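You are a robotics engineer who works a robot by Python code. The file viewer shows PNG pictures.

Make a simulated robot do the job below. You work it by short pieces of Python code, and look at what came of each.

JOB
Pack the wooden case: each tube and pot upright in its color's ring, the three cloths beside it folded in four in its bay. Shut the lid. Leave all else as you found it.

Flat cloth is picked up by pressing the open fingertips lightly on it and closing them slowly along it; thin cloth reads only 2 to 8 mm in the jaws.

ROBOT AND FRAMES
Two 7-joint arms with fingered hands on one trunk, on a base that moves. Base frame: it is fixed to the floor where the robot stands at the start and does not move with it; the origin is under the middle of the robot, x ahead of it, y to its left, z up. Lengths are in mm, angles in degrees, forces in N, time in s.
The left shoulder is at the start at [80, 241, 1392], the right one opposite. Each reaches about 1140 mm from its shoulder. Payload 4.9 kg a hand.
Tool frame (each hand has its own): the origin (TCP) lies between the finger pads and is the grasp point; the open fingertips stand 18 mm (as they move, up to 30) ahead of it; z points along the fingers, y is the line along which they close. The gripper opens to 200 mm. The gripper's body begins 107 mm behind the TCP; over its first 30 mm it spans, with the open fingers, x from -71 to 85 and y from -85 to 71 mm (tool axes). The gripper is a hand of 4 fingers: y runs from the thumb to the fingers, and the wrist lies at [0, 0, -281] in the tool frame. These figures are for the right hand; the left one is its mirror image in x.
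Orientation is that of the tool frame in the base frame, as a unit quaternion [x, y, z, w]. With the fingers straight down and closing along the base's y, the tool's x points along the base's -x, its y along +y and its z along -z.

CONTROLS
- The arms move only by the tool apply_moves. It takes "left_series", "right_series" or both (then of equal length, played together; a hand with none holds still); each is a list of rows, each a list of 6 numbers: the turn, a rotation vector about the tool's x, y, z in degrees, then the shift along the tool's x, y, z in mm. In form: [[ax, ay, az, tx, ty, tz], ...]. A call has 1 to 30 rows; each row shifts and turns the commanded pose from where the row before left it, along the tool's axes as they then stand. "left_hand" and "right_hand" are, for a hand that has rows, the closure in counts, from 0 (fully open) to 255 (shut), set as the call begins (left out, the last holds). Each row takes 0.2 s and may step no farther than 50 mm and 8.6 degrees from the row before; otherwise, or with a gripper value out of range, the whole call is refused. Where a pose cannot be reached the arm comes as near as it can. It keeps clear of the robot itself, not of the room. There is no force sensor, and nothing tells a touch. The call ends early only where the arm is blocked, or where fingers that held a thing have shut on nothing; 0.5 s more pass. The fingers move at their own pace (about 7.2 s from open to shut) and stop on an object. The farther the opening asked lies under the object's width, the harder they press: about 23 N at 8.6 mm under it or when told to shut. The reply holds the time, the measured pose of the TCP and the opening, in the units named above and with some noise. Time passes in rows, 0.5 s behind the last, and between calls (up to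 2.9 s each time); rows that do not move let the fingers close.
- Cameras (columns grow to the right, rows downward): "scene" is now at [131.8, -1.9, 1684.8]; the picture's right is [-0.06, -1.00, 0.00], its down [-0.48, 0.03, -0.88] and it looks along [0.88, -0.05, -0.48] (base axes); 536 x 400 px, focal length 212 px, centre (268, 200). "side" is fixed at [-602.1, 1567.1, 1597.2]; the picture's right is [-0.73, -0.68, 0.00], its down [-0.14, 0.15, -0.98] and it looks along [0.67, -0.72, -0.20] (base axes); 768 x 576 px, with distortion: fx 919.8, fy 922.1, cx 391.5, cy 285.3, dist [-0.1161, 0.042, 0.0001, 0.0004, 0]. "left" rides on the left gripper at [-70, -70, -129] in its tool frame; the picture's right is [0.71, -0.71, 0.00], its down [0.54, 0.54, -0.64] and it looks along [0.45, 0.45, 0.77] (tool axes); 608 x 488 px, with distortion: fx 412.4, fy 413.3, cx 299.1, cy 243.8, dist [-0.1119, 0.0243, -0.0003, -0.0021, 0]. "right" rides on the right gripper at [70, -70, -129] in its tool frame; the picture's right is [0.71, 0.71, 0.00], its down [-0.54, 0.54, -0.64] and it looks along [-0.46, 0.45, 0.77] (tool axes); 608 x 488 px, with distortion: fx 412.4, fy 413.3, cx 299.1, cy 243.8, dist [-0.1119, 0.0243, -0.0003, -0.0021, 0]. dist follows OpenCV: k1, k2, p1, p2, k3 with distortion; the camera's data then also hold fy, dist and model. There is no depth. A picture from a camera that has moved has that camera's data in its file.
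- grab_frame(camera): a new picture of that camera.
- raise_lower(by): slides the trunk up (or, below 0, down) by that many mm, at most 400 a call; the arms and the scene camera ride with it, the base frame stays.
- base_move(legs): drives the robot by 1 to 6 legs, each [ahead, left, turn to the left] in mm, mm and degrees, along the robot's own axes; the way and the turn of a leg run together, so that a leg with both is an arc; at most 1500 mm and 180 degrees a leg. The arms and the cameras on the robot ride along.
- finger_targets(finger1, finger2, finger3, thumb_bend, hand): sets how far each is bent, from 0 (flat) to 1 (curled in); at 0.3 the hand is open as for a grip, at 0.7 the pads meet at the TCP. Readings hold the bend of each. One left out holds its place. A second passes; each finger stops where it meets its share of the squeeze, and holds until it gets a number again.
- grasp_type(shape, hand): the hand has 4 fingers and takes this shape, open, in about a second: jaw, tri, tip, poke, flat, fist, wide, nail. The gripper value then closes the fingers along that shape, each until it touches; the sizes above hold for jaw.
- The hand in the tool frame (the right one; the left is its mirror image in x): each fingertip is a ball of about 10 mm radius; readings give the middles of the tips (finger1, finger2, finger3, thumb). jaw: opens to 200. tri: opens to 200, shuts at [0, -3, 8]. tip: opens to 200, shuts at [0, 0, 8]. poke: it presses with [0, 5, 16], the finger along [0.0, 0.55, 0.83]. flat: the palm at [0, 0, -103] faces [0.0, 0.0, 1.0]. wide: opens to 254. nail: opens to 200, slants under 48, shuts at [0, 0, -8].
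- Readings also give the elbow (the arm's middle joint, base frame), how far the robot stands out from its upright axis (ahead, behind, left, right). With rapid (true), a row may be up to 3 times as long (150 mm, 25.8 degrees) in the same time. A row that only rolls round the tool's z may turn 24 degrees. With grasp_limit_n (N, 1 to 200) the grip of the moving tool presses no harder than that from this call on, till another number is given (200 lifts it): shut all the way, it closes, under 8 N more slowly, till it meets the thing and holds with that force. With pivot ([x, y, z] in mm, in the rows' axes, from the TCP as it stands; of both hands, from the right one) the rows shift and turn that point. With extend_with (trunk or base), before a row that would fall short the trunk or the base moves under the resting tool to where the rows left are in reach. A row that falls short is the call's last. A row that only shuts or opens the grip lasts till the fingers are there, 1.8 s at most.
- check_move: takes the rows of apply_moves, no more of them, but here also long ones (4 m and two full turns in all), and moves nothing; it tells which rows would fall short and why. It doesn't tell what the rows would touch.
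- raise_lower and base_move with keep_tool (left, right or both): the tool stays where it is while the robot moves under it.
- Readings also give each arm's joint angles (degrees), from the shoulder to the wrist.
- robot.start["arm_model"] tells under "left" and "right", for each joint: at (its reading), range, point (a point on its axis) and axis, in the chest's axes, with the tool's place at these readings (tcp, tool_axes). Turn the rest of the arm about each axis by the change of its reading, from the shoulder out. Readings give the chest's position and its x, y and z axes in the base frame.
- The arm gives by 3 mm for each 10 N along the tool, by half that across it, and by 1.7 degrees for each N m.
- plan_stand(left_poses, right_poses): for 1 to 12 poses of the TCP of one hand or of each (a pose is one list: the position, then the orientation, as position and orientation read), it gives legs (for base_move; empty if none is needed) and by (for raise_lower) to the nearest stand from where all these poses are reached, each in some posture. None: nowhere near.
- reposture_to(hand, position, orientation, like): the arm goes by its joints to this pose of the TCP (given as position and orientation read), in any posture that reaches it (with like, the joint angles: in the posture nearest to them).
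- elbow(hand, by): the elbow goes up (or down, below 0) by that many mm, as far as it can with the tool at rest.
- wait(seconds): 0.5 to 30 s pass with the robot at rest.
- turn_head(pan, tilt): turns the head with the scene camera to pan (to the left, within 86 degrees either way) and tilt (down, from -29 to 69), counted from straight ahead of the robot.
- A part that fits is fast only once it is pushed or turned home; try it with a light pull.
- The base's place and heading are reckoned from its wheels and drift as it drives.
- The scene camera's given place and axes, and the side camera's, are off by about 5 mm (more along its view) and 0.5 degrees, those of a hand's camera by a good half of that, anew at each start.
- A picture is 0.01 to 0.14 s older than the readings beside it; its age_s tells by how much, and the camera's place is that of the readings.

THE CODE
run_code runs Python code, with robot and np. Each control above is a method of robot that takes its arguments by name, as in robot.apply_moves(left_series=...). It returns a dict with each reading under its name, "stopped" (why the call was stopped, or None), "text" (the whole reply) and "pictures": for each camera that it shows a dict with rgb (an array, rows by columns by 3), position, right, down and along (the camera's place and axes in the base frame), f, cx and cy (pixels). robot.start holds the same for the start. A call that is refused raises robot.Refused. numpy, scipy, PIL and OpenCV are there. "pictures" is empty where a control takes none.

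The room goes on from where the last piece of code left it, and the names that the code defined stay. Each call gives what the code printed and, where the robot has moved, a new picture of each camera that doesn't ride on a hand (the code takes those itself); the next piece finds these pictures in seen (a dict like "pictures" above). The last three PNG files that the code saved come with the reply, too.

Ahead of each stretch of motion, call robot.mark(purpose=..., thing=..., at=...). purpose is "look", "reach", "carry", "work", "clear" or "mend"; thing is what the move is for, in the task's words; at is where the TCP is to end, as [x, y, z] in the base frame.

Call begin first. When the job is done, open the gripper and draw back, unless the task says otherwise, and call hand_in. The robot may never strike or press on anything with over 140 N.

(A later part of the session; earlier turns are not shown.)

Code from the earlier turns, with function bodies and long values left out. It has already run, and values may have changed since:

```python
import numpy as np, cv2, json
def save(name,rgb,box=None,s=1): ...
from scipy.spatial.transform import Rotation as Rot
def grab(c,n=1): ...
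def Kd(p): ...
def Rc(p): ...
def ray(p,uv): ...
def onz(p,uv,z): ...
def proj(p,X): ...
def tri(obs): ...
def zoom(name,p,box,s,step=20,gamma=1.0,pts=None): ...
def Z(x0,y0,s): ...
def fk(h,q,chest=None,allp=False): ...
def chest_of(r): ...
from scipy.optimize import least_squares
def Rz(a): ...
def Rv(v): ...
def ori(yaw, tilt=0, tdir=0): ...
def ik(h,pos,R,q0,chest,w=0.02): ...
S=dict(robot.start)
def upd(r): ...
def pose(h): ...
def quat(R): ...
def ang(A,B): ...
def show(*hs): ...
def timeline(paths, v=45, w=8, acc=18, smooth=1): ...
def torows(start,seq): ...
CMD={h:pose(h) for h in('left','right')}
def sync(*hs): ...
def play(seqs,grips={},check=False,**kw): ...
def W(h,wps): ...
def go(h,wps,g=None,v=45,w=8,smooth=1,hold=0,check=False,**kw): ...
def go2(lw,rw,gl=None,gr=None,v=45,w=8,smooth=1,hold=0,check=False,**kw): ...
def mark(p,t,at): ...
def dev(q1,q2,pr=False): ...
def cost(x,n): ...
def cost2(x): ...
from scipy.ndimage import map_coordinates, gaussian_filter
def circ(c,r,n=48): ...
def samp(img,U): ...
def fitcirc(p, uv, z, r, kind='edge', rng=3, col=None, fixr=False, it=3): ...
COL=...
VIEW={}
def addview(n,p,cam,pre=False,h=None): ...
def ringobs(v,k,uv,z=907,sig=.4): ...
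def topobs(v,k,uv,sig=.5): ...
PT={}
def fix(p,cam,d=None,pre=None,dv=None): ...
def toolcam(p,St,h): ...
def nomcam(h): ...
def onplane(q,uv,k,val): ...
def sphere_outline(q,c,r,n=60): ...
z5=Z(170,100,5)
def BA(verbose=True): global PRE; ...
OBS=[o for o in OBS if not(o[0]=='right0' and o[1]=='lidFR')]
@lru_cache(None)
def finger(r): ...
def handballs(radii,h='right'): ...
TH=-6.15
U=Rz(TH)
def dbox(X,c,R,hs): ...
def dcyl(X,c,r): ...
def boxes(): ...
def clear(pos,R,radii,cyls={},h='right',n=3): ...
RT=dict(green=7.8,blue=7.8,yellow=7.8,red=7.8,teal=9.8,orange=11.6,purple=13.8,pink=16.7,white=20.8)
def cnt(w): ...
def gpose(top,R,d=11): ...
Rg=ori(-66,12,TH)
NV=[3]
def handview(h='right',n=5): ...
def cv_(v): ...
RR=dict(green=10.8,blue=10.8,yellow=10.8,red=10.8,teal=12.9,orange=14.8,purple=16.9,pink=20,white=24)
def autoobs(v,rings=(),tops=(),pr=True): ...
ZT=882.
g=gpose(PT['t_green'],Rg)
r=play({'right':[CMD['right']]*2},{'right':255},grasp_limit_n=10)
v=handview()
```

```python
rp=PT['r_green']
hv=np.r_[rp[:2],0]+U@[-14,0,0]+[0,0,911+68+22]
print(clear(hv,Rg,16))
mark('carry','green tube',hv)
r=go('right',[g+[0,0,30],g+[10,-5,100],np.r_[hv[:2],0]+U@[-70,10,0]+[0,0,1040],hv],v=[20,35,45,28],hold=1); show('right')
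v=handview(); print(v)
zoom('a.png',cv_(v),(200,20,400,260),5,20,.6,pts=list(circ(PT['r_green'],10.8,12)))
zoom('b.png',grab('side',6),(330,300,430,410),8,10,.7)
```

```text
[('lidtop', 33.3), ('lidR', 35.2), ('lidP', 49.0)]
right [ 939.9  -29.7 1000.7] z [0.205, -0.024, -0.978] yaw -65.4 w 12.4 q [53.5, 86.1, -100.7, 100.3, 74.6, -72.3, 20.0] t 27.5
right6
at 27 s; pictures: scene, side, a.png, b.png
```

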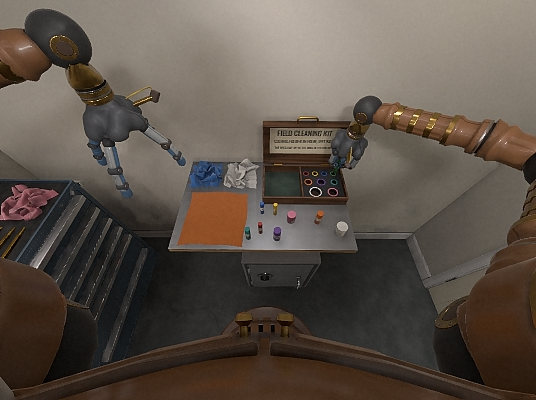

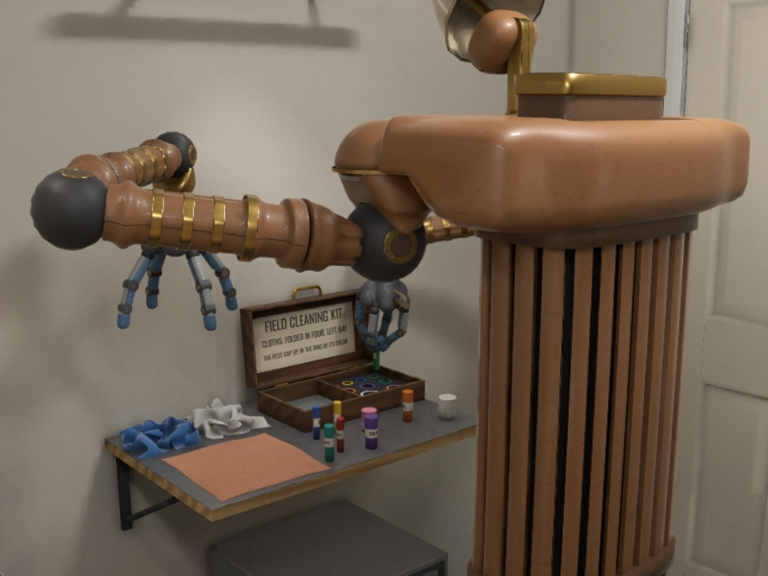

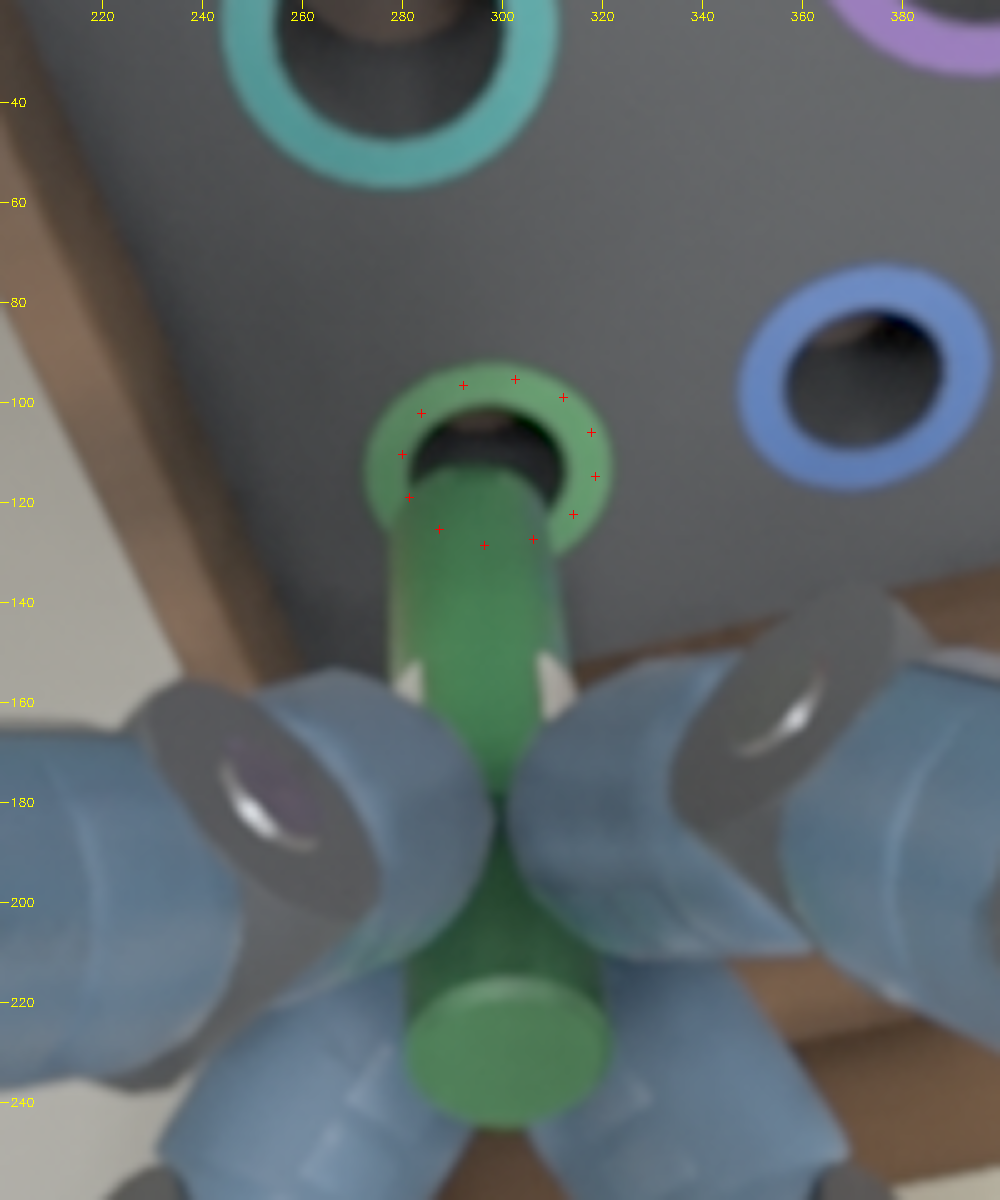

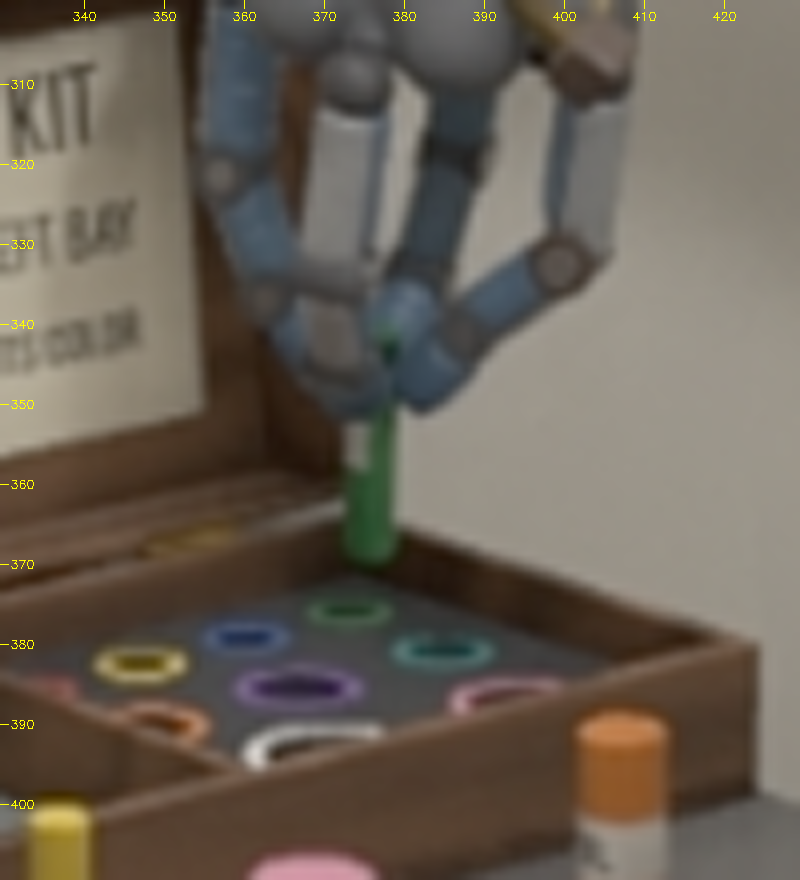

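```python
def edges(img,Uu,N,rng):
    s=np.arange(-rng,rng+.01,.25); T=np.c_[-N[:,1],N[:,0]]
    pr=np.mean([samp(img,Uu[:,None]+s[None,:,None]*N[:,None]+t*T[:,None]) for t in(-1,0,1)],0)
    g=np.linalg.norm(np.gradient(gaussian_filter(pr,(0,2,0)),axis=1),axis=2); k=g.argmax(1); kk=np.clip(k,1,len(s)-2); i=np.arange(len(k))
    a,b,d=g[i,kk-1],g[i,kk],g[i,kk+1]
    return s[kk]+.125*(a-d)/(a-2*b+d-1e-9),(k>0)&(k<len(s)-1)&(g.max(1)>.35)
def cylpts(q,B,a,r,L,side=18):
    d=q['position']-B; e1=d-a*(d@a); D=np.linalg.norm(e1); e1/=D; e2=np.cross(a,e1); t0=np.arccos(r/D)
    P=[];Nn=[]
    for t in np.linspace(-1.15,1.15,15):
        n=np.cos(t)*e1+np.sin(t)*e2; P.append(B+r*n); Nn.append(-np.sin(t)*e1+np.cos(t)*e2)
    for sg in(-1,1):
        for h in np.linspace(3,side,6): P.append(B+a*h+r*(np.cos(t0)*e1+sg*np.sin(t0)*e2)); Nn.append(a)
    for t in np.linspace(0,2*np.pi,24,endpoint=False):
        P.append(B+a*L+r*(np.cos(t)*e1+np.sin(t)*e2)); Nn.append(-np.sin(t)*e1+np.cos(t)*e2)
    return np.array(P),np.array(Nn)
def fitheld(v,k,B0,a0,L,dtop=11,rngs=(9,5,3,2.5),name=None,side=18):
    # B0,a0: foot and axis in the tool frame
    Sv=VIEW[v]['S']; q=toolcam(cv_(v),Sv,'right'); img=255*(q['rgb']/255)**.6; tips=np.array(Sv['right_fingertips']); gc=tips.mean(0)
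    un=lambda x:(x[:3],np.r_[x[3:5],-1]/np.linalg.norm(np.r_[x[3:5],-1]))
    x=np.r_[B0,-a0[:2]/a0[2],RT[k]]
    for rg_ in rngs:
        P_,T_=cylpts(q,*un(x),x[5],L,side); u=proj(q,P_); t=proj(q,P_+.1*T_)-u; t/=np.linalg.norm(t,axis=1)[:,None]; N=np.c_[t[:,1],-t[:,0]]
        off,ok=edges(img,u,N,rg_); E=u+off[:,None]*N
        def f(x):
            B,a=un(x); e=((proj(q,cylpts(q,B,a,x[5],L,side)[0])-E)*N).sum(1)[ok]; e=e/(1+e**2/.5)**.35; d=gc-B; h=d@a
            return np.r_[e/.8,(d-a*h)/.7,(L-h-dtop)/.7,(x[5]-RT[k])/.3]
        s=least_squares(f,x); x=s.x
    B,a=un(x)
    if name:
        u=proj(q,cylpts(q,B,a,x[5],L,side)[0]); x0,y0=np.maximum(u.min(0).astype(int)-35,0); x1,y1=u.max(0).astype(int)+25
        zoom(name,q,(x0,y0,x1,y1),5,20,.6,pts=cylpts(q,B,a,x[5],L,side)[0])
    print('held',k,'foot',B,'lean',np.degrees(x[3:5]),'r',round(x[5],2),'rms',round(float(np.sqrt(np.mean(s.fun[:-5]**2))),2),'n',ok.sum(),'pri',s.fun[-5:])
    return B,a
def ringfit(v,k,z=None):
    q=cv_(v); z=PT['r_'+k][2] if z is None else z; uv=proj(q,PT['r_'+k]); 
    f=fitcirc(q,uv,z,RR[k]+2.4,'edge',4); g_=fitcirc(q,f[0],z,RR[k]-2.3,'edge',2.5)
    return f,g_
for k in ['green','blue','yellow','teal','purple']:
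    f,g_=ringfit(v,k); print(k,f,g_,onz(cv_(v),f[0],911)-PT['r_'+k])
a0=Rg.T@Rv(U@[0,-5,0])@[0,0,1]; L=PT['t_green'][2]-ZT
B0=np.array([0,0,8])-a0*(L-11)
B,a=fitheld(v,'green',B0,a0,L,name='a.png')
p,R=pose('right'); print(p+R@B,R@a,np.degrees(R@a))
```

```text
green (array([297.2, 114.4]), np.float64(13.604703047839775), np.float64(0.7708333333333334)) (array([297.1, 114.5]), np.float64(8.869121559351397), np.float64(0.6666666666666667)) [ 0.7 -1.5  0. ]
blue (array([372.5,  96. ]), np.float64(13.59394538710216), np.float64(1.0)) (array([372.4,  95.9]), np.float64(8.788312516843048), np.float64(1.0)) [ 0.9 -1.5  0. ]
yellow (array([450.4,  77.9]), np.float64(13.714307614151615), np.float64(1.0)) (array([450.3,  77.9]), np.float64(8.778571560762508), np.float64(1.0)) [ 0.9 -1.3  0. ]
teal (array([277.6,  25.8]), np.float64(15.569804955167326), np.float64(0.7708333333333333)) (array([277.5,  25.7]), np.float64(10.87099440455036), np.float64(1.0)) [ 0.5 -1.6  0. ]
purple (array([401.5,  -7.3]), np.float64(19.473777670195982), np.float64(0.5416666666666666)) (array([401.2,  -7.4]), np.float64(14.775155905148209), np.float64(0.5208333333333334)) [ 0.7 -1.5  0. ]
held green foot [ 3.  -6.9 67.4] lean [-3.5  7.5] r 8.07 rms 0.42 n 51 pri [ 1.3 -1.2 -0.2  1.9  0.9]
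[946.4 -31.4 933.2] [-0.1  0.   1. ] [-3.6  1.3 57.2]
at 27 s; pictures: a.png
```

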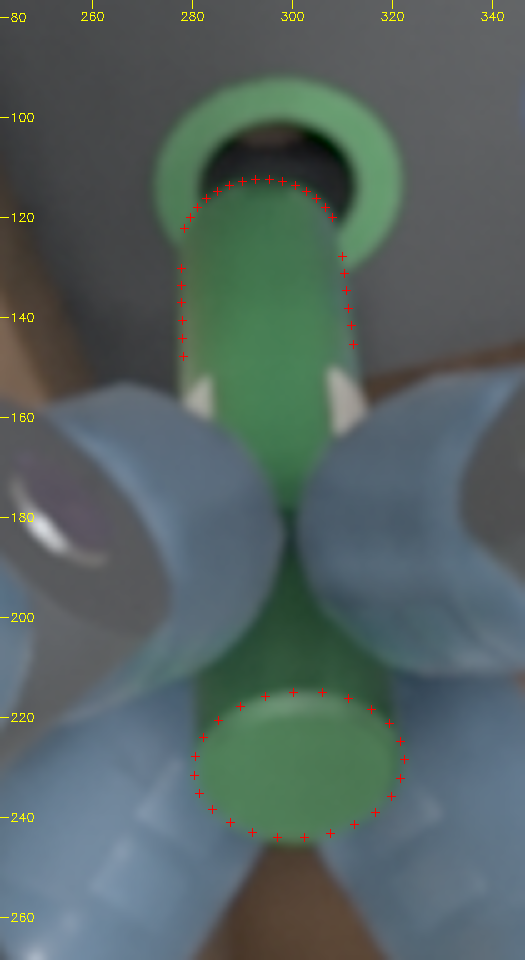

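```python
def vpose(v):
    Sv=VIEW[v]['S']; return np.array(Sv['right_position'],float),Rot.from_quat(Sv['right_orientation']).as_matrix()
def ringpos(v,k):
    f,g_=ringfit(v,k); z=PT['r_'+k][2]; uv=(f[0]+g_[0])/2 if g_ and g_[2]>.4 else f[0]
    return onz(cv_(v),uv,z)
def align(v,B,a,foot,upright=True):
    # commanded pose that puts the foot at 'foot' with the axis upright
    p,R=vpose(v); w=R@a; ax=np.cross(w,[0,0,1]); D=Rot.from_rotvec(ax).as_matrix() if upright else np.eye(3)
    p2=np.array(foot)-D@R@B; pc,Rc_=CMD['right']
    return pc+(p2-p),D@Rc_
rp=ringpos(v,'green'); tp,tR=align(v,B,a,rp+[0,0,5])
print(tp,clear(tp,tR,16),clear(tp-[0,0,30],tR,21,n=5))
mark('carry','green tube',tp)
r=go('right',[(tp,tR)],v=12,w=3,hold=1); show('right')
v=handview(); B,a=fitheld(v,'green',B,a,L,rngs=(4,3,2.5),name='a.png'); p,R=vpose(v); rp=ringpos(v,'green')
print(ringfit(v,'green'),ringpos(v,'blue')-PT['r_blue'],rp-PT['r_green'],'foot-ring',p+R@B-rp,np.degrees(R@a))
PS=grab('side',16); zoom('b.png',PS,(355,345,395,390),20,5,.7)
```

```text
[953.2 -30.3 984.1] [('lidtop', 9.2), ('lidR', 12.0), ('lidP', 30.1)] [('lidR', 8.3), ('right', 9.1), ('lidbot', 10.9), ('back', 11.1), ('lidtop', 14.7)]
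right [953.3 -31.5 983.4] z [0.146, -0.002, -0.989] yaw -65.9 w 12.4 q [50.8, 84.5, -100.4, 93.9, 78.2, -73.4, 15.5] t 28.6
held green foot [ 3.2 -7.2 67.4] lean [-3.8  7.8] r 8.1 rms 0.43 n 51 pri [ 1.4 -1.2 -0.3  1.9  1. ]
((array([292.8, 120.8]), np.float64(13.582547485112922), np.float64(0.7916666666666666)), (array([292.9, 121.1]), np.float64(8.943811731569673), np.float64(0.5625))) [ 1.  -1.6  0. ] [ 0.9 -1.7  0. ] foot-ring [0.3 0.1 4.6] [ 0.2 -0.2 57.3]
at 29 s; pictures: scene, side, a.png, b.png
```

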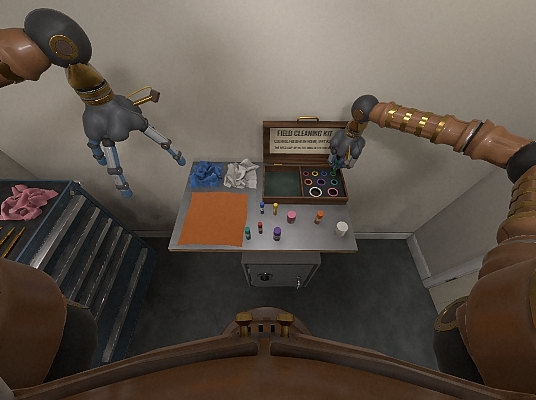

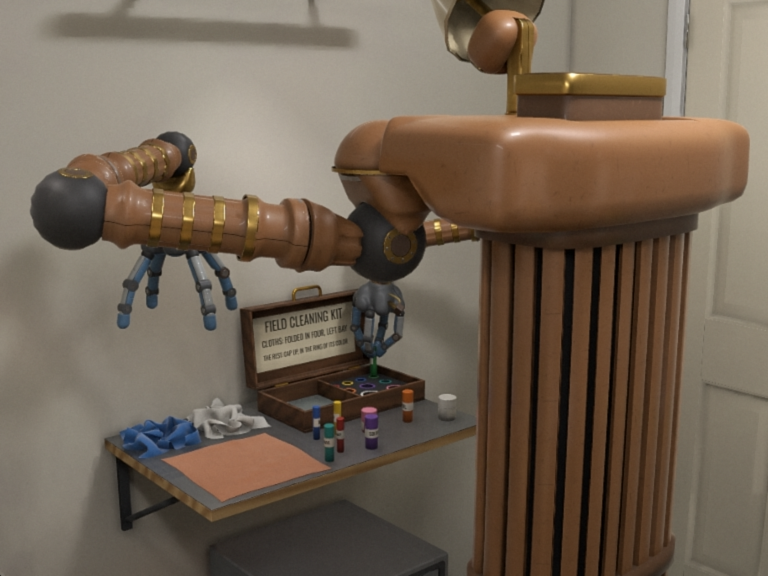

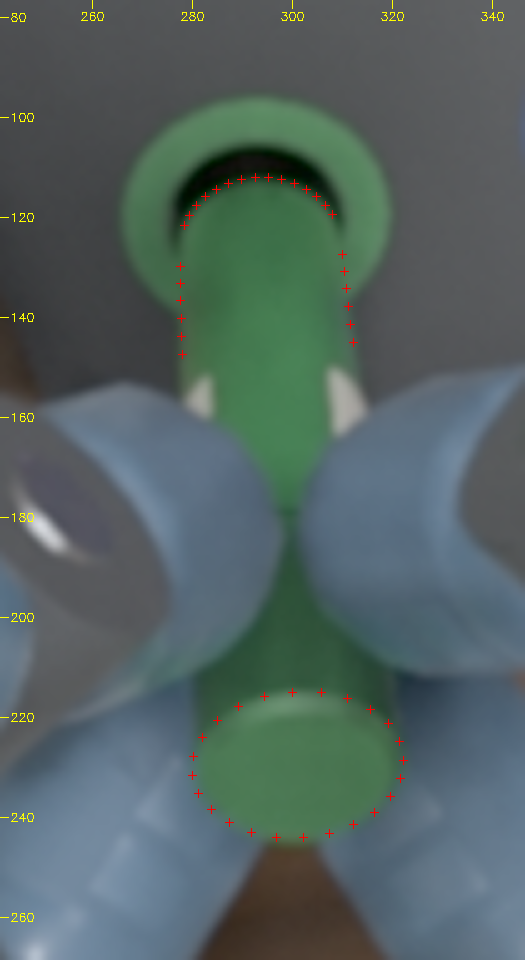

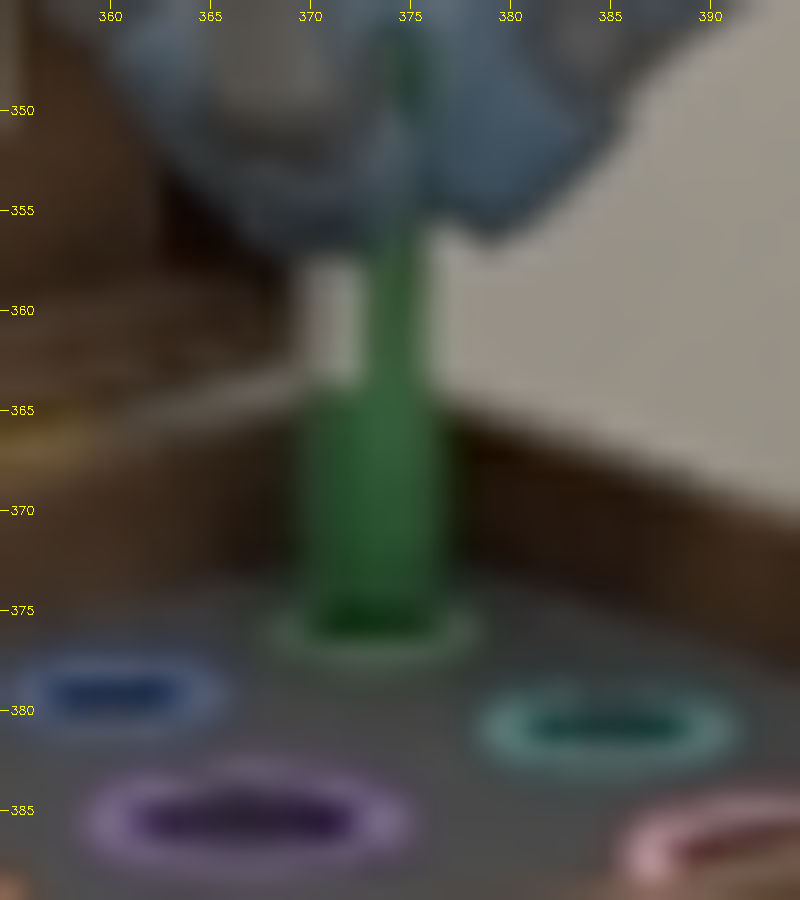

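```python
q=cv_('right3')
for z in (884,886,888,890,892): print(z,np.linalg.norm(onz(q,z5(622,731),z)[:2]-PT['r_white'][:2]))
print(np.linalg.norm(onz(q,z5(622,795),911)[:2]-PT['r_white'][:2]))
c0,R_=CMD['right']
mark('carry','green tube',c0-[0,0,26])
r=go('right',[c0+[-.2,0,-15]],v=5); show('right')
v=handview(); zoom('a.png',cv_(v),(240,70,360,270),5,20,.6); print(ringpos(v,'blue')-PT['r_blue'],S['right_fingertips'])
```

```text
884 26.36054350222543
886 24.642672040324264
888 22.924806944304198
890 21.206949761166406
892 19.48910258334213
20.678131504754543
right [953.4 -31.  968.7] z [0.146, -0.002, -0.989] yaw -65.9 w 12.4 q [50.6, 83.4, -101.1, 93.3, 77.0, -72.7, 15.4] t 29.6
[ 0.9 -1.6  0. ] [[15.8, -0.4, 8.1], [0.4, 15.2, 8.5], [-14.9, 0.4, 8.1], [-0.1, -15.2, 8.8]]
at 30 s; pictures: scene, side, a.png
```

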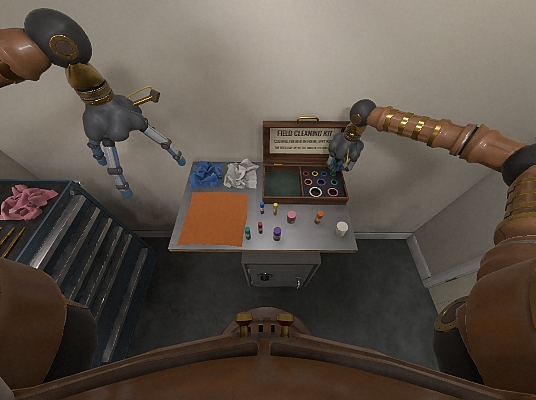

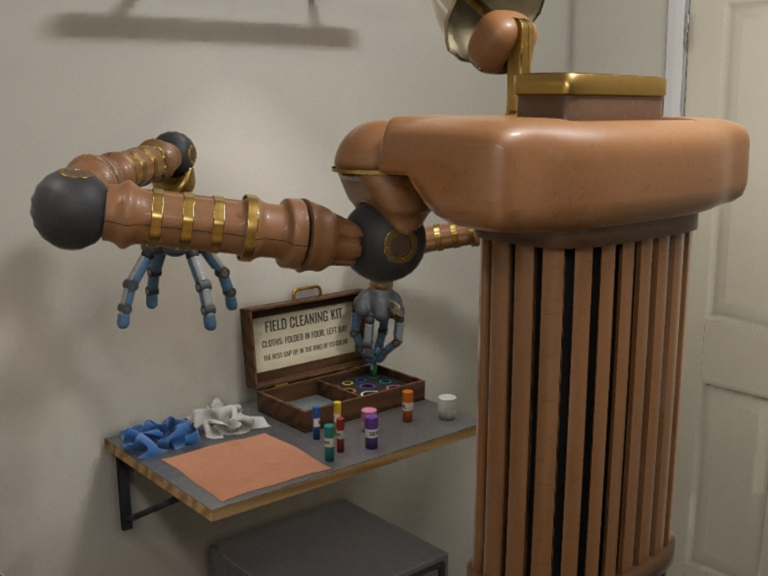

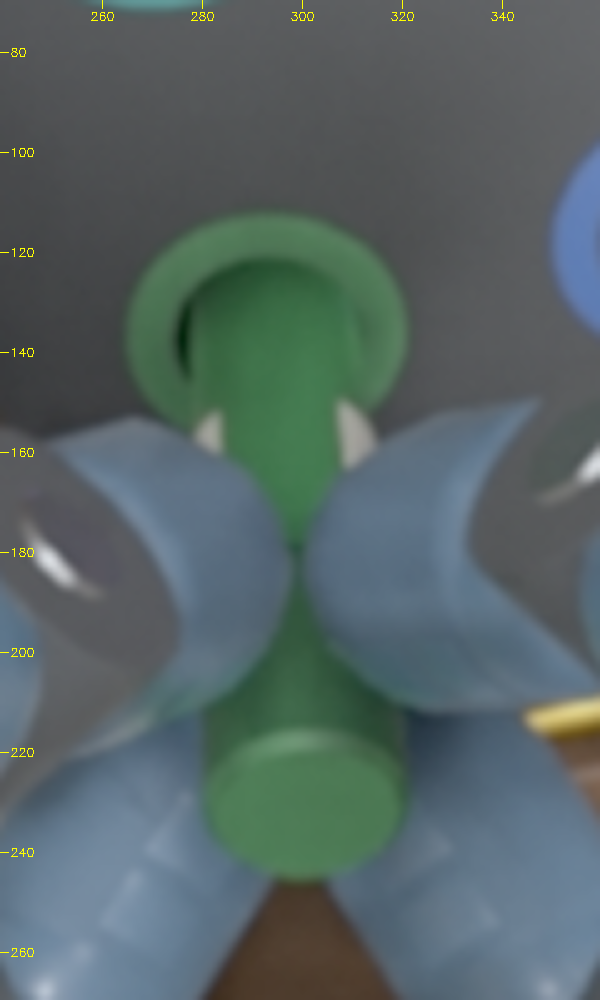

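```python
c0,R_=CMD['right']
r=go('right',[c0+[0,-.3,-10]],v=5); show('right')
mark('clear','green tube',c0+[-10,0,30])
r=play({'right':[CMD['right']]*2},{'right':cnt(24)}); show('right')
v=handview(); zoom('b.png',cv_(v),(200,70,400,290),4,20,.6)
def topre(k,R,w,back=25):
    c0,R_=CMD['right']; g=gpose(PT['t_'+k],R,GD.get(k,11)); zt=max(g[2]+45,1003)
    mark('reach',k+(' pot' if k in('pink','white') else ' tube'),g)
    up=np.r_[c0[:2],max(c0[2]+30,992)]; b=np.r_[c0[:2],1025]+U@[-back,0,0]
    r=go('right',[c0+[0,0,16],up+U@[-3,0,0],b,(np.r_[g[:2],zt+12]*.85+b*.15,R),(np.r_[g[:2],g[2]+45],R)],v=[12,22,35,45,25],hold=1); show('right')
    v=handview(); autoobs(v,tops=[k]); zoom('a.png',cv_(v),(0,0,608,488),1.5,40,pts=[PT[k] for k in PT if k[:2] in('t_','r_')]); return v
GD=dict(pink=8,white=8)
Rb=ori(-51.2,12,TH)
v=topre('blue',Rb,30)
```

```text
right [953.5 -31.2 958.4] z [0.146, -0.002, -0.989] yaw -65.9 w 12.7 q [50.4, 83.3, -102.2, 92.8, 76.9, -71.5, 15.5] t 30.5
right [953.4 -31.4 958.7] z [0.146, -0.002, -0.989] yaw -65.9 w 24.3 q [50.4, 83.3, -102.2, 92.8, 76.9, -71.6, 15.5] t 31.9
right [793.1 310.5 993.1] z [0.205, -0.023, -0.978] yaw -50.6 w 25.1 q [24.9, 84.0, -102.4, 119.0, 66.5, -83.5, 52.3] t 35.3
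top blue [1.1 0.2] 8.0 0.77
at 35 s; pictures: scene, side, b.png, a.png
```

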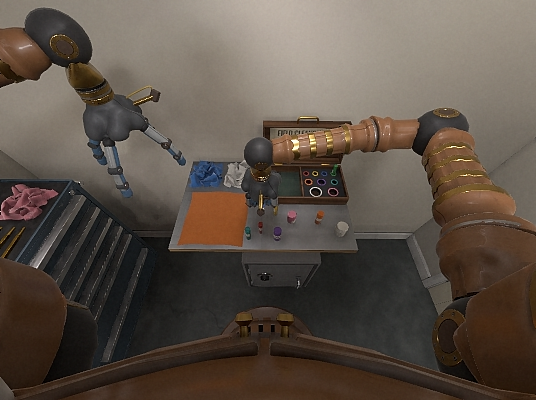

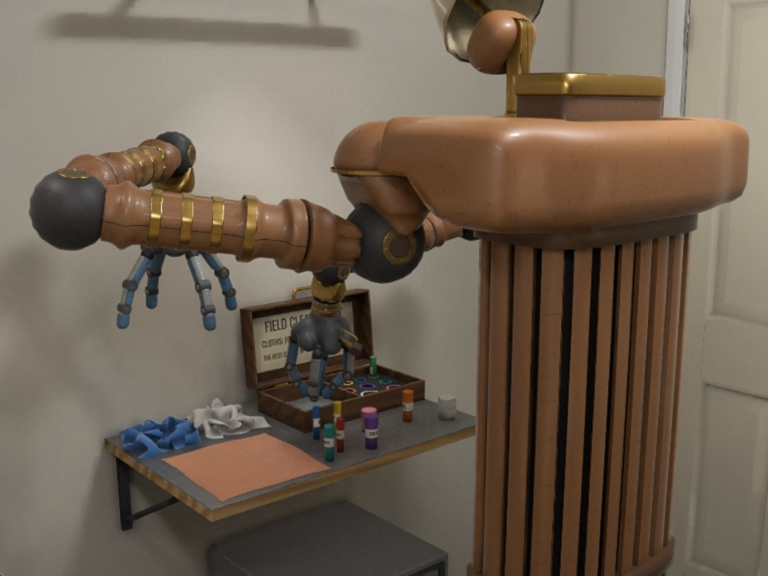

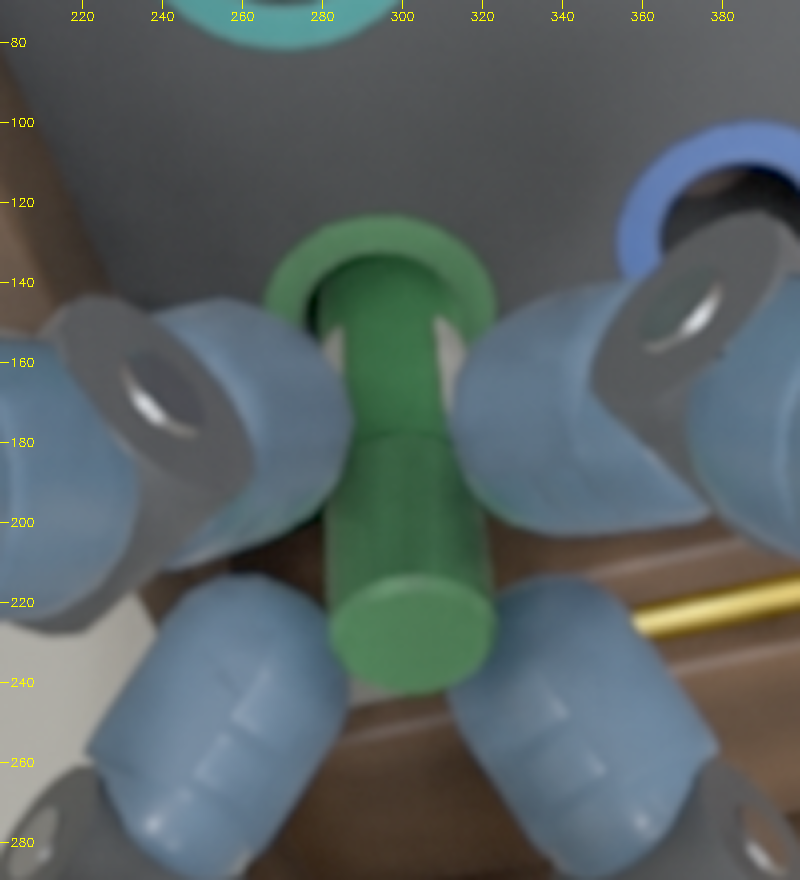

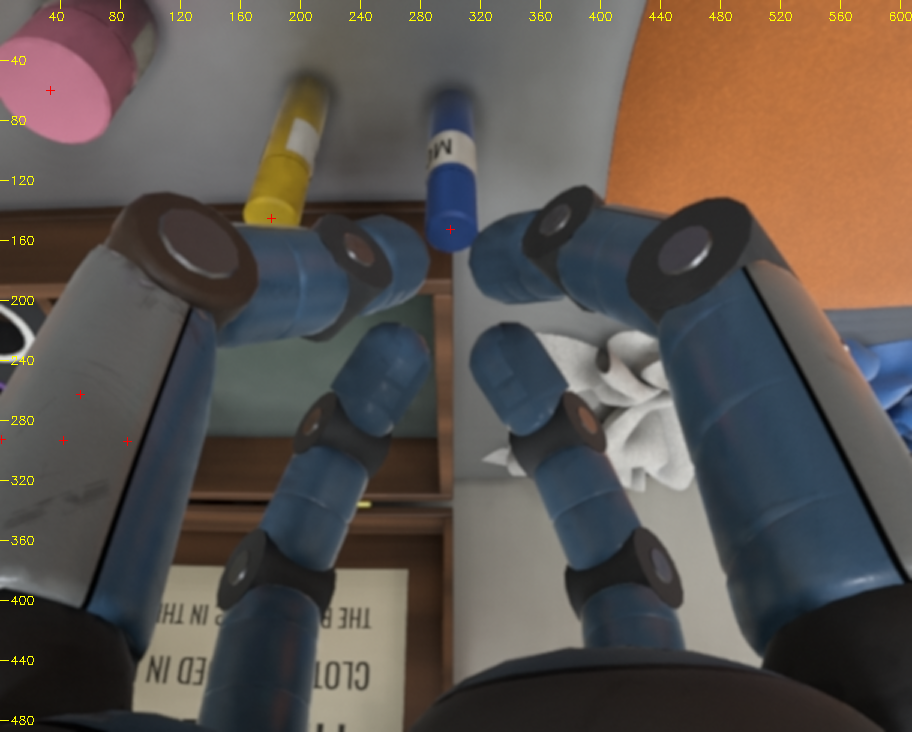

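```python
for k in('blue','yellow','red'): 
    PT['t_'+k][2]=953.8
ROFF=np.array([.9,-1.6,0]); HELD={}
def nm(k): return k+(' pot' if k in('pink','white') else ' tube')
def pick(k,v):
    q=cv_(v); f=fitcirc(q,proj(q,PT['t_'+k]),PT['t_'+k][2],RT[k],'edge',5); top=onz(q,f[0],PT['t_'+k][2]); print('top',top,top-PT['t_'+k],f[1:])
    assert np.linalg.norm(top-PT['t_'+k])<4 and f[2]>.4
    p,R=vpose(v); c0,R_=CMD['right']; d=GD.get(k,11); g=gpose(top,R_,d)+(c0-p)*[1,1,.5]
    mark('reach',nm(k),g)
    go('right',[g+[0,0,22],g],v=18)
    play({'right':[CMD['right']]*2},{'right':255},grasp_limit_n=10); show('right')
    v=handview(); p,R=vpose(v); L=top[2]-ZT; a0=R.T@np.array([0,0,1.]); a0=a0*.75+.25*np.array([0,0,-1]); a0/=np.linalg.norm(a0)
    B,a=fitheld(v,k,np.array([0,0,8])-a0*(L-d),a0,L,d,name='a.png',side=18 if L>60 else 8); print(np.degrees(R@a))
    HELD.update(k=k,B=B,a=a,L=L,d=d,v=v)
def carry(k,yaw=None,gap=6):
    B,a,v=HELD['B'],HELD['a'],HELD['v']; c0,R_=CMD['right']; rp=PT['r_'+k]+ROFF
    tp,tR=align(v,B,a,rp+[0,0,gap])
    if yaw is not None:
        D=Rz(yaw); tp=rp+D@(tp-rp); tR=D@tR
    inn={j:(np.r_[(PT['r_'+j]+ROFF)[:2],PT['t_'+j][2]+8],RT[j]) for j in DONE}
    print(clear(tp,tR,RT[k]+8,inn),clear(tp-[0,0,gap+20],tR,RT[k]+14,inn))
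    zc=c0[2]+95; b=np.r_[tp[:2],zc]+U@[-50,0,0]
    mark('carry',nm(k),tp)
    go('right',[c0+[0,0,25],np.r_[c0[:2],zc-8],(b,tR),(tp+[0,0,32]+U@[-6,0,0],tR),(tp,tR)],v=[20,38,45,30,16],hold=1); show('right')
    return aim(k)
def aim(k):
    v=handview(); B,a=fitheld(v,k,HELD['B'],HELD['a'],HELD['L'],HELD['d'],rngs=(5,3,2.5),name='b.png',side=18 if HELD['L']>60 else 8); HELD.update(B=B,a=a,v=v)
    p,R=vpose(v); rp=ringpos(v,k); HELD['rp']=rp
    print(ringfit(v,k)); print('ring off',rp-PT['r_'+k],'foot-ring',p+R@B-rp,'lean',np.degrees(R@a))
    ps=grab('side',12); u=proj(fix(ps,'side'),rp).astype(int); zoom('c.png',ps,(u[0]-20,u[1]-28,u[0]+20,u[1]+10),16,5,.7)
DONE=['green']
pick('blue',v); carry('blue')
```

```text
top [794.4 310.9 953.8] [-0.1  0.3  0. ] (np.float64(7.880688258031288), np.float64(0.6666666666666666))
right [792.6 310.9 950.2] z [0.203, -0.022, -0.979] yaw -50.6 w 15.1 q [24.4, 81.7, -106.4, 117.1, 62.8, -80.8, 52.6] t 37.9
held blue foot [ 5.5 -6.4 66.7] lean [-5.7  6.2] r 7.82 rms 0.65 n 51 pri [ 0.4 -0.5 -0.1  1.   0.1]
[-3.4  0.8 57.2]
[('lidtop', 9.0), ('green', 19.2), ('lidR', 20.0)] [('green', 10.1), ('lidR', 13.0), ('lidtop', 13.8)]
right [958.7  10.1 984.4] z [0.147, -0.011, -0.989] yaw -51.2 w 14.9 q [47.0, 85.8, -101.0, 94.7, 78.1, -73.5, 5.7] t 41.5
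held blue foot [ 5.4 -6.3 66.7] lean [-5.8  6.4] r 8.08 rms 0.43 n 51 pri [ 0.4 -1.  -0.2  1.2  0.9]
((array([298.9, 116.4]), np.float64(13.567220242386991), np.float64(0.7916666666666666)), (array([298.6, 116.8]), np.float64(8.964104279237759), np.float64(0.625)))
ring off [ 0.8 -1.5  0. ] foot-ring [ 1.1 -0.6  6.3] lean [ 0.1  0.1 57.3]
at 41 s; pictures: scene, side, a.png, b.png, c.png
```

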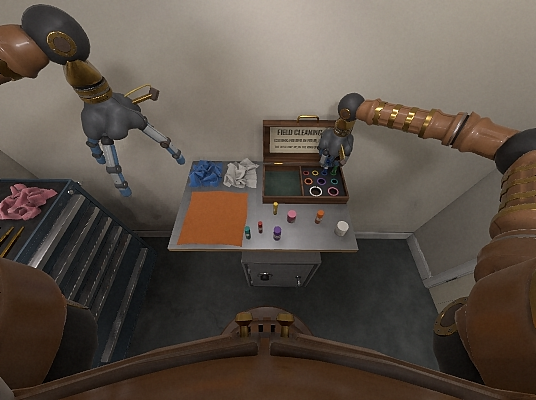

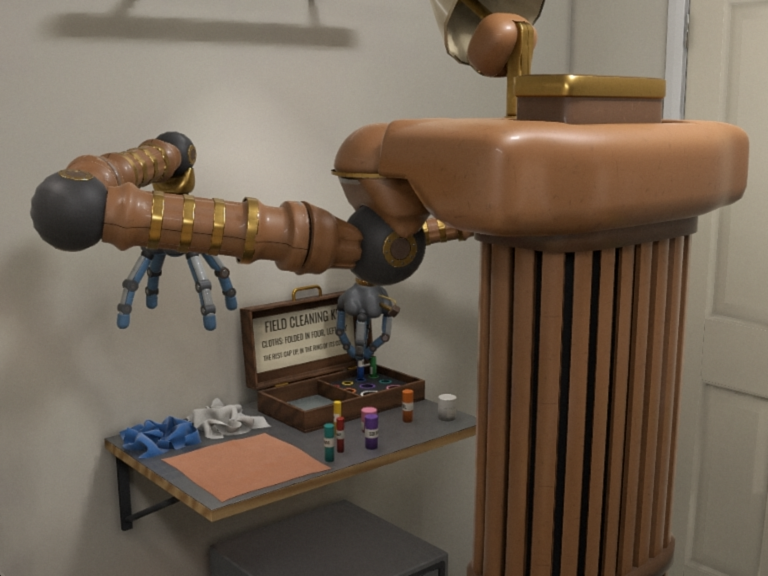

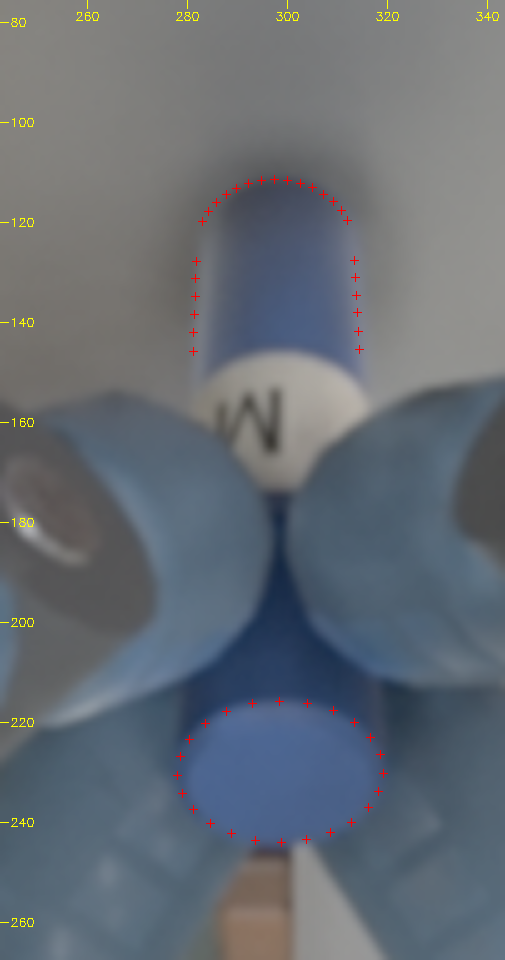

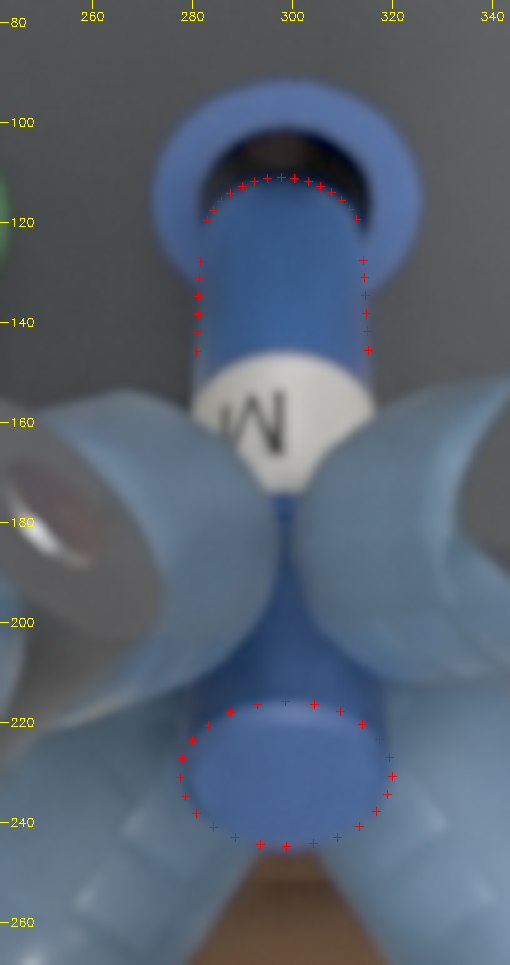

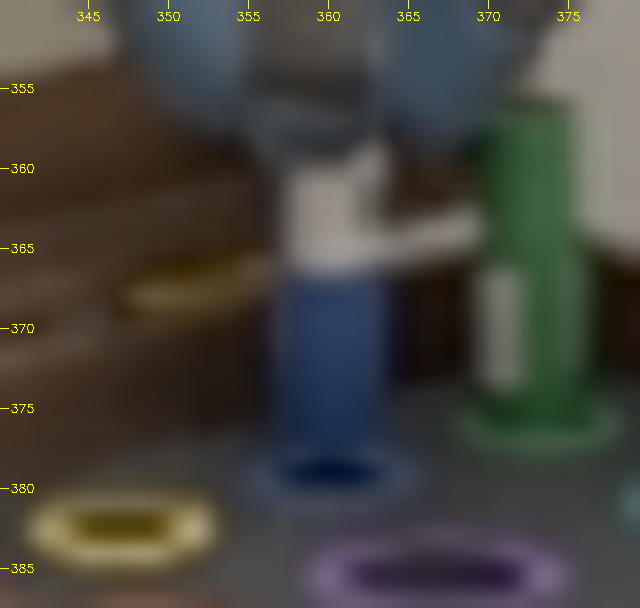

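```python
def insert(k,depth=20,dx=(0,0)):
    B,a,v,rp=HELD['B'],HELD['a'],HELD['v'],HELD['rp']+[dx[0],dx[1],0]
    t1,R1=align(v,B,a,rp+[0,0,3.5],upright=False); t2=t1-[0,0,3.5+depth]
    mark('carry',nm(k),t2)
    go('right',[t1,t1-[0,0,7],t2],v=[2,4,7]); show('right')
    v2=handview(); q0=toolcam(cv_(v),VIEW[v]['S'],'right'); u=proj(q0,B+a*HELD['L']); w=int(RT[k]*2.7)+6
    x0,y0=int(u[0])-w,int(u[1])-w
    A=VIEW[v]['p']['rgb'][y0:y0+2*w,x0:x0+2*w].astype(np.float32); Bm=VIEW[v2]['p']['rgb'][y0-20:y0+2*w+20,x0-20:x0+2*w+20].astype(np.float32)
    m=cv2.matchTemplate(Bm,A,cv2.TM_CCOEFF_NORMED); sh=np.array(np.unravel_index(m.argmax(),m.shape))-20
    lag=pose('right')[0]-CMD['right'][0]-(vpose(v)[0]-HELD.get('c0',vpose(v)[0]))
    print('cap shift px',sh,round(float(m.max()),2),'tcp-cmd',pose('right')[0]-CMD['right'][0]); zoom('b.png',cv_(v2),(190,60,410,300),3,20,.6)
    return np.abs(sh).max()<=3
def release(k,extra=8):
    c0=CMD['right'][0]; mark('clear',nm(k),c0+[-10,0,30])
    play({'right':[CMD['right']]},{'right':cnt(2*RT[k]+extra)}); DONE.append(k); print('opening',S['right_grip_width'])
if insert('blue'):
    release('blue'); v=topre('yellow',Rb,25)
```

```text
right [957.1  10.6 958.5] z [0.148, -0.014, -0.989] yaw -51.2 w 14.9 q [46.9, 83.7, -102.3, 94.0, 76.0, -72.4, 5.7] t 43.3
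cap shift px [0 0] 0.99 tcp-cmd [ 0.1 -0.9 -0.3]
opening 24.0
right [780.8 259.4 994.6] z [0.209, -0.03, -0.978] yaw -50.7 w 24.3 q [31.9, 83.8, -103.0, 124.1, 65.0, -84.2, 50.5] t 47.4
top yellow [0.3 0.1] 8.1 0.83
at 47 s; pictures: scene, side, b.png, a.png
```

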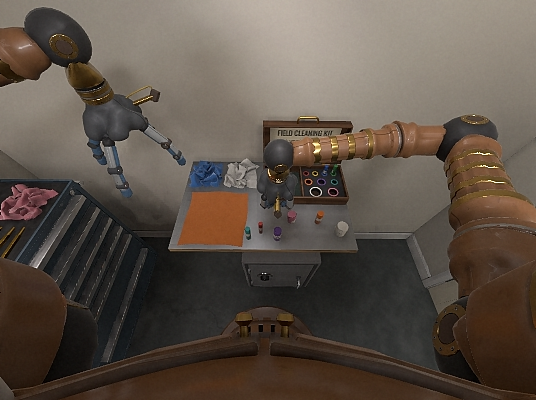

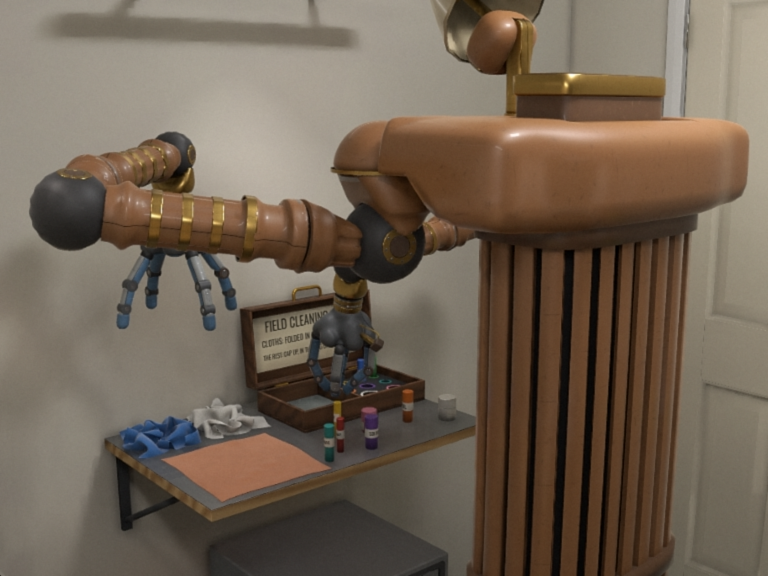

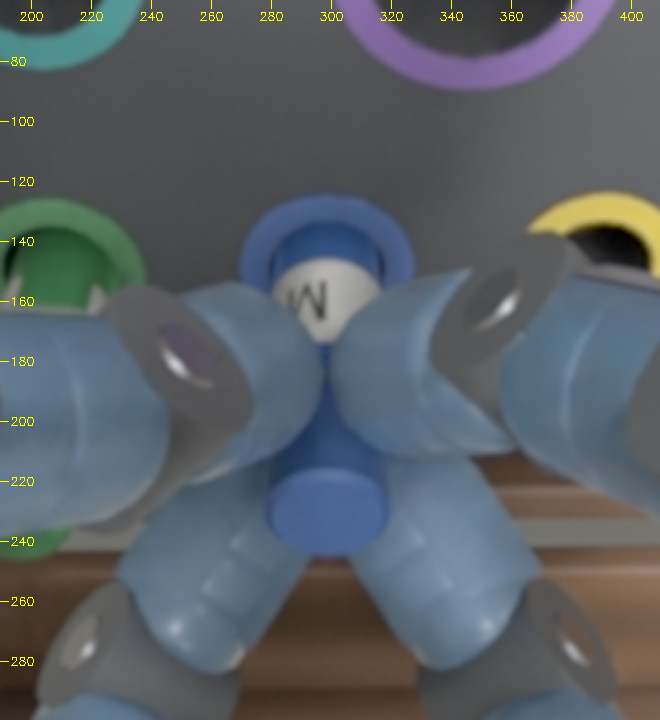

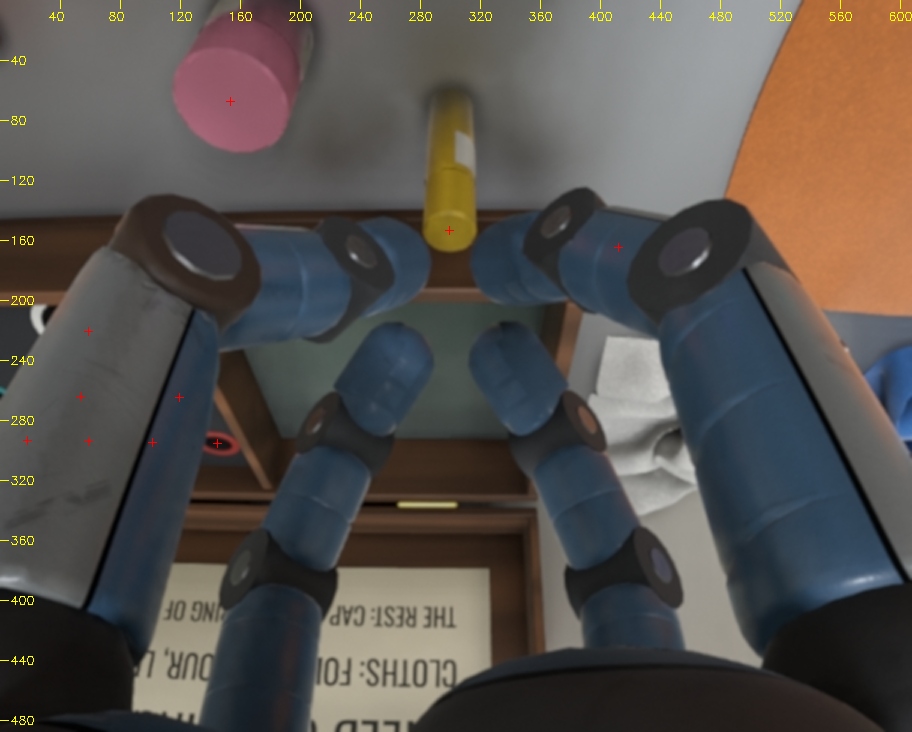

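```python
pick('yellow',v); carry('yellow')
on={j:(PT['t_'+j],RT[j]) for j in ['teal','purple','pink','orange','white']}
for yw in(-51,-45,-40,-35,-30,-25):
    R=ori(yw,12,yw+45); print(yw,clear(gpose(PT['t_red'],R),R,22.5,on))
```

```text
top [783.1 259.1 953.8] [0.2 0.1 0. ] (np.float64(8.109727829262756), np.float64(0.75))
right [782.  258.7 950.1] z [0.207, -0.029, -0.978] yaw -50.7 w 14.6 q [31.7, 81.0, -107.3, 121.8, 60.6, -81.6, 50.3] t 49.9
held yellow foot [ 8.8 -6.9 66.5] lean [-8.6  6.4] r 8.13 rms 0.51 n 51 pri [-0.1 -0.3 -0.   0.7  1.1]
[-1.7 -1.  57.3]
[('lidtop', 13.6), ('blue', 19.0), ('handle', 32.1)] [('blue', 10.6), ('lidbot', 15.8), ('back', 16.6)]
right [962.7  51.8 985. ] z [0.181, -0.037, -0.983] yaw -50.4 w 14.6 q [43.6, 84.8, -100.8, 96.4, 73.8, -74.6, 11.0] t 53.1
held yellow foot [ 6.8 -5.3 66.7] lean [-7.   5.2] r 8.14 rms 0.44 n 51 pri [ 0.5 -0.8 -0.1  1.   1.1]
((array([302.6, 112. ]), np.float64(13.667595282041653), np.float64(0.7916666666666666)), (array([302.5, 112.4]), np.float64(8.925773326223887), np.float64(0.6666666666666666)))
ring off [ 0.8 -1.5  0. ] foot-ring [ 2.8 -0.8  6.9] lean [-2.  -0.  57.3]
-51 [('teal', -2.3), ('purple', 9.9), ('pink', 76.9)]
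-45 [('teal', 2.5), ('purple', 5.9), ('pink', 78.6)]
-40 [('purple', 3.0), ('teal', 6.3), ('pink', 80.3)]
-35 [('purple', 0.7), ('teal', 10.0), ('pink', 82.4)]
-30 [('purple', -0.8), ('teal', 13.4), ('pink', 84.7)]
-25 [('purple', -1.5), ('teal', 13.9), ('pink', 83.1)]
at 53 s; pictures: scene, side, a.png, b.png, c.png
```

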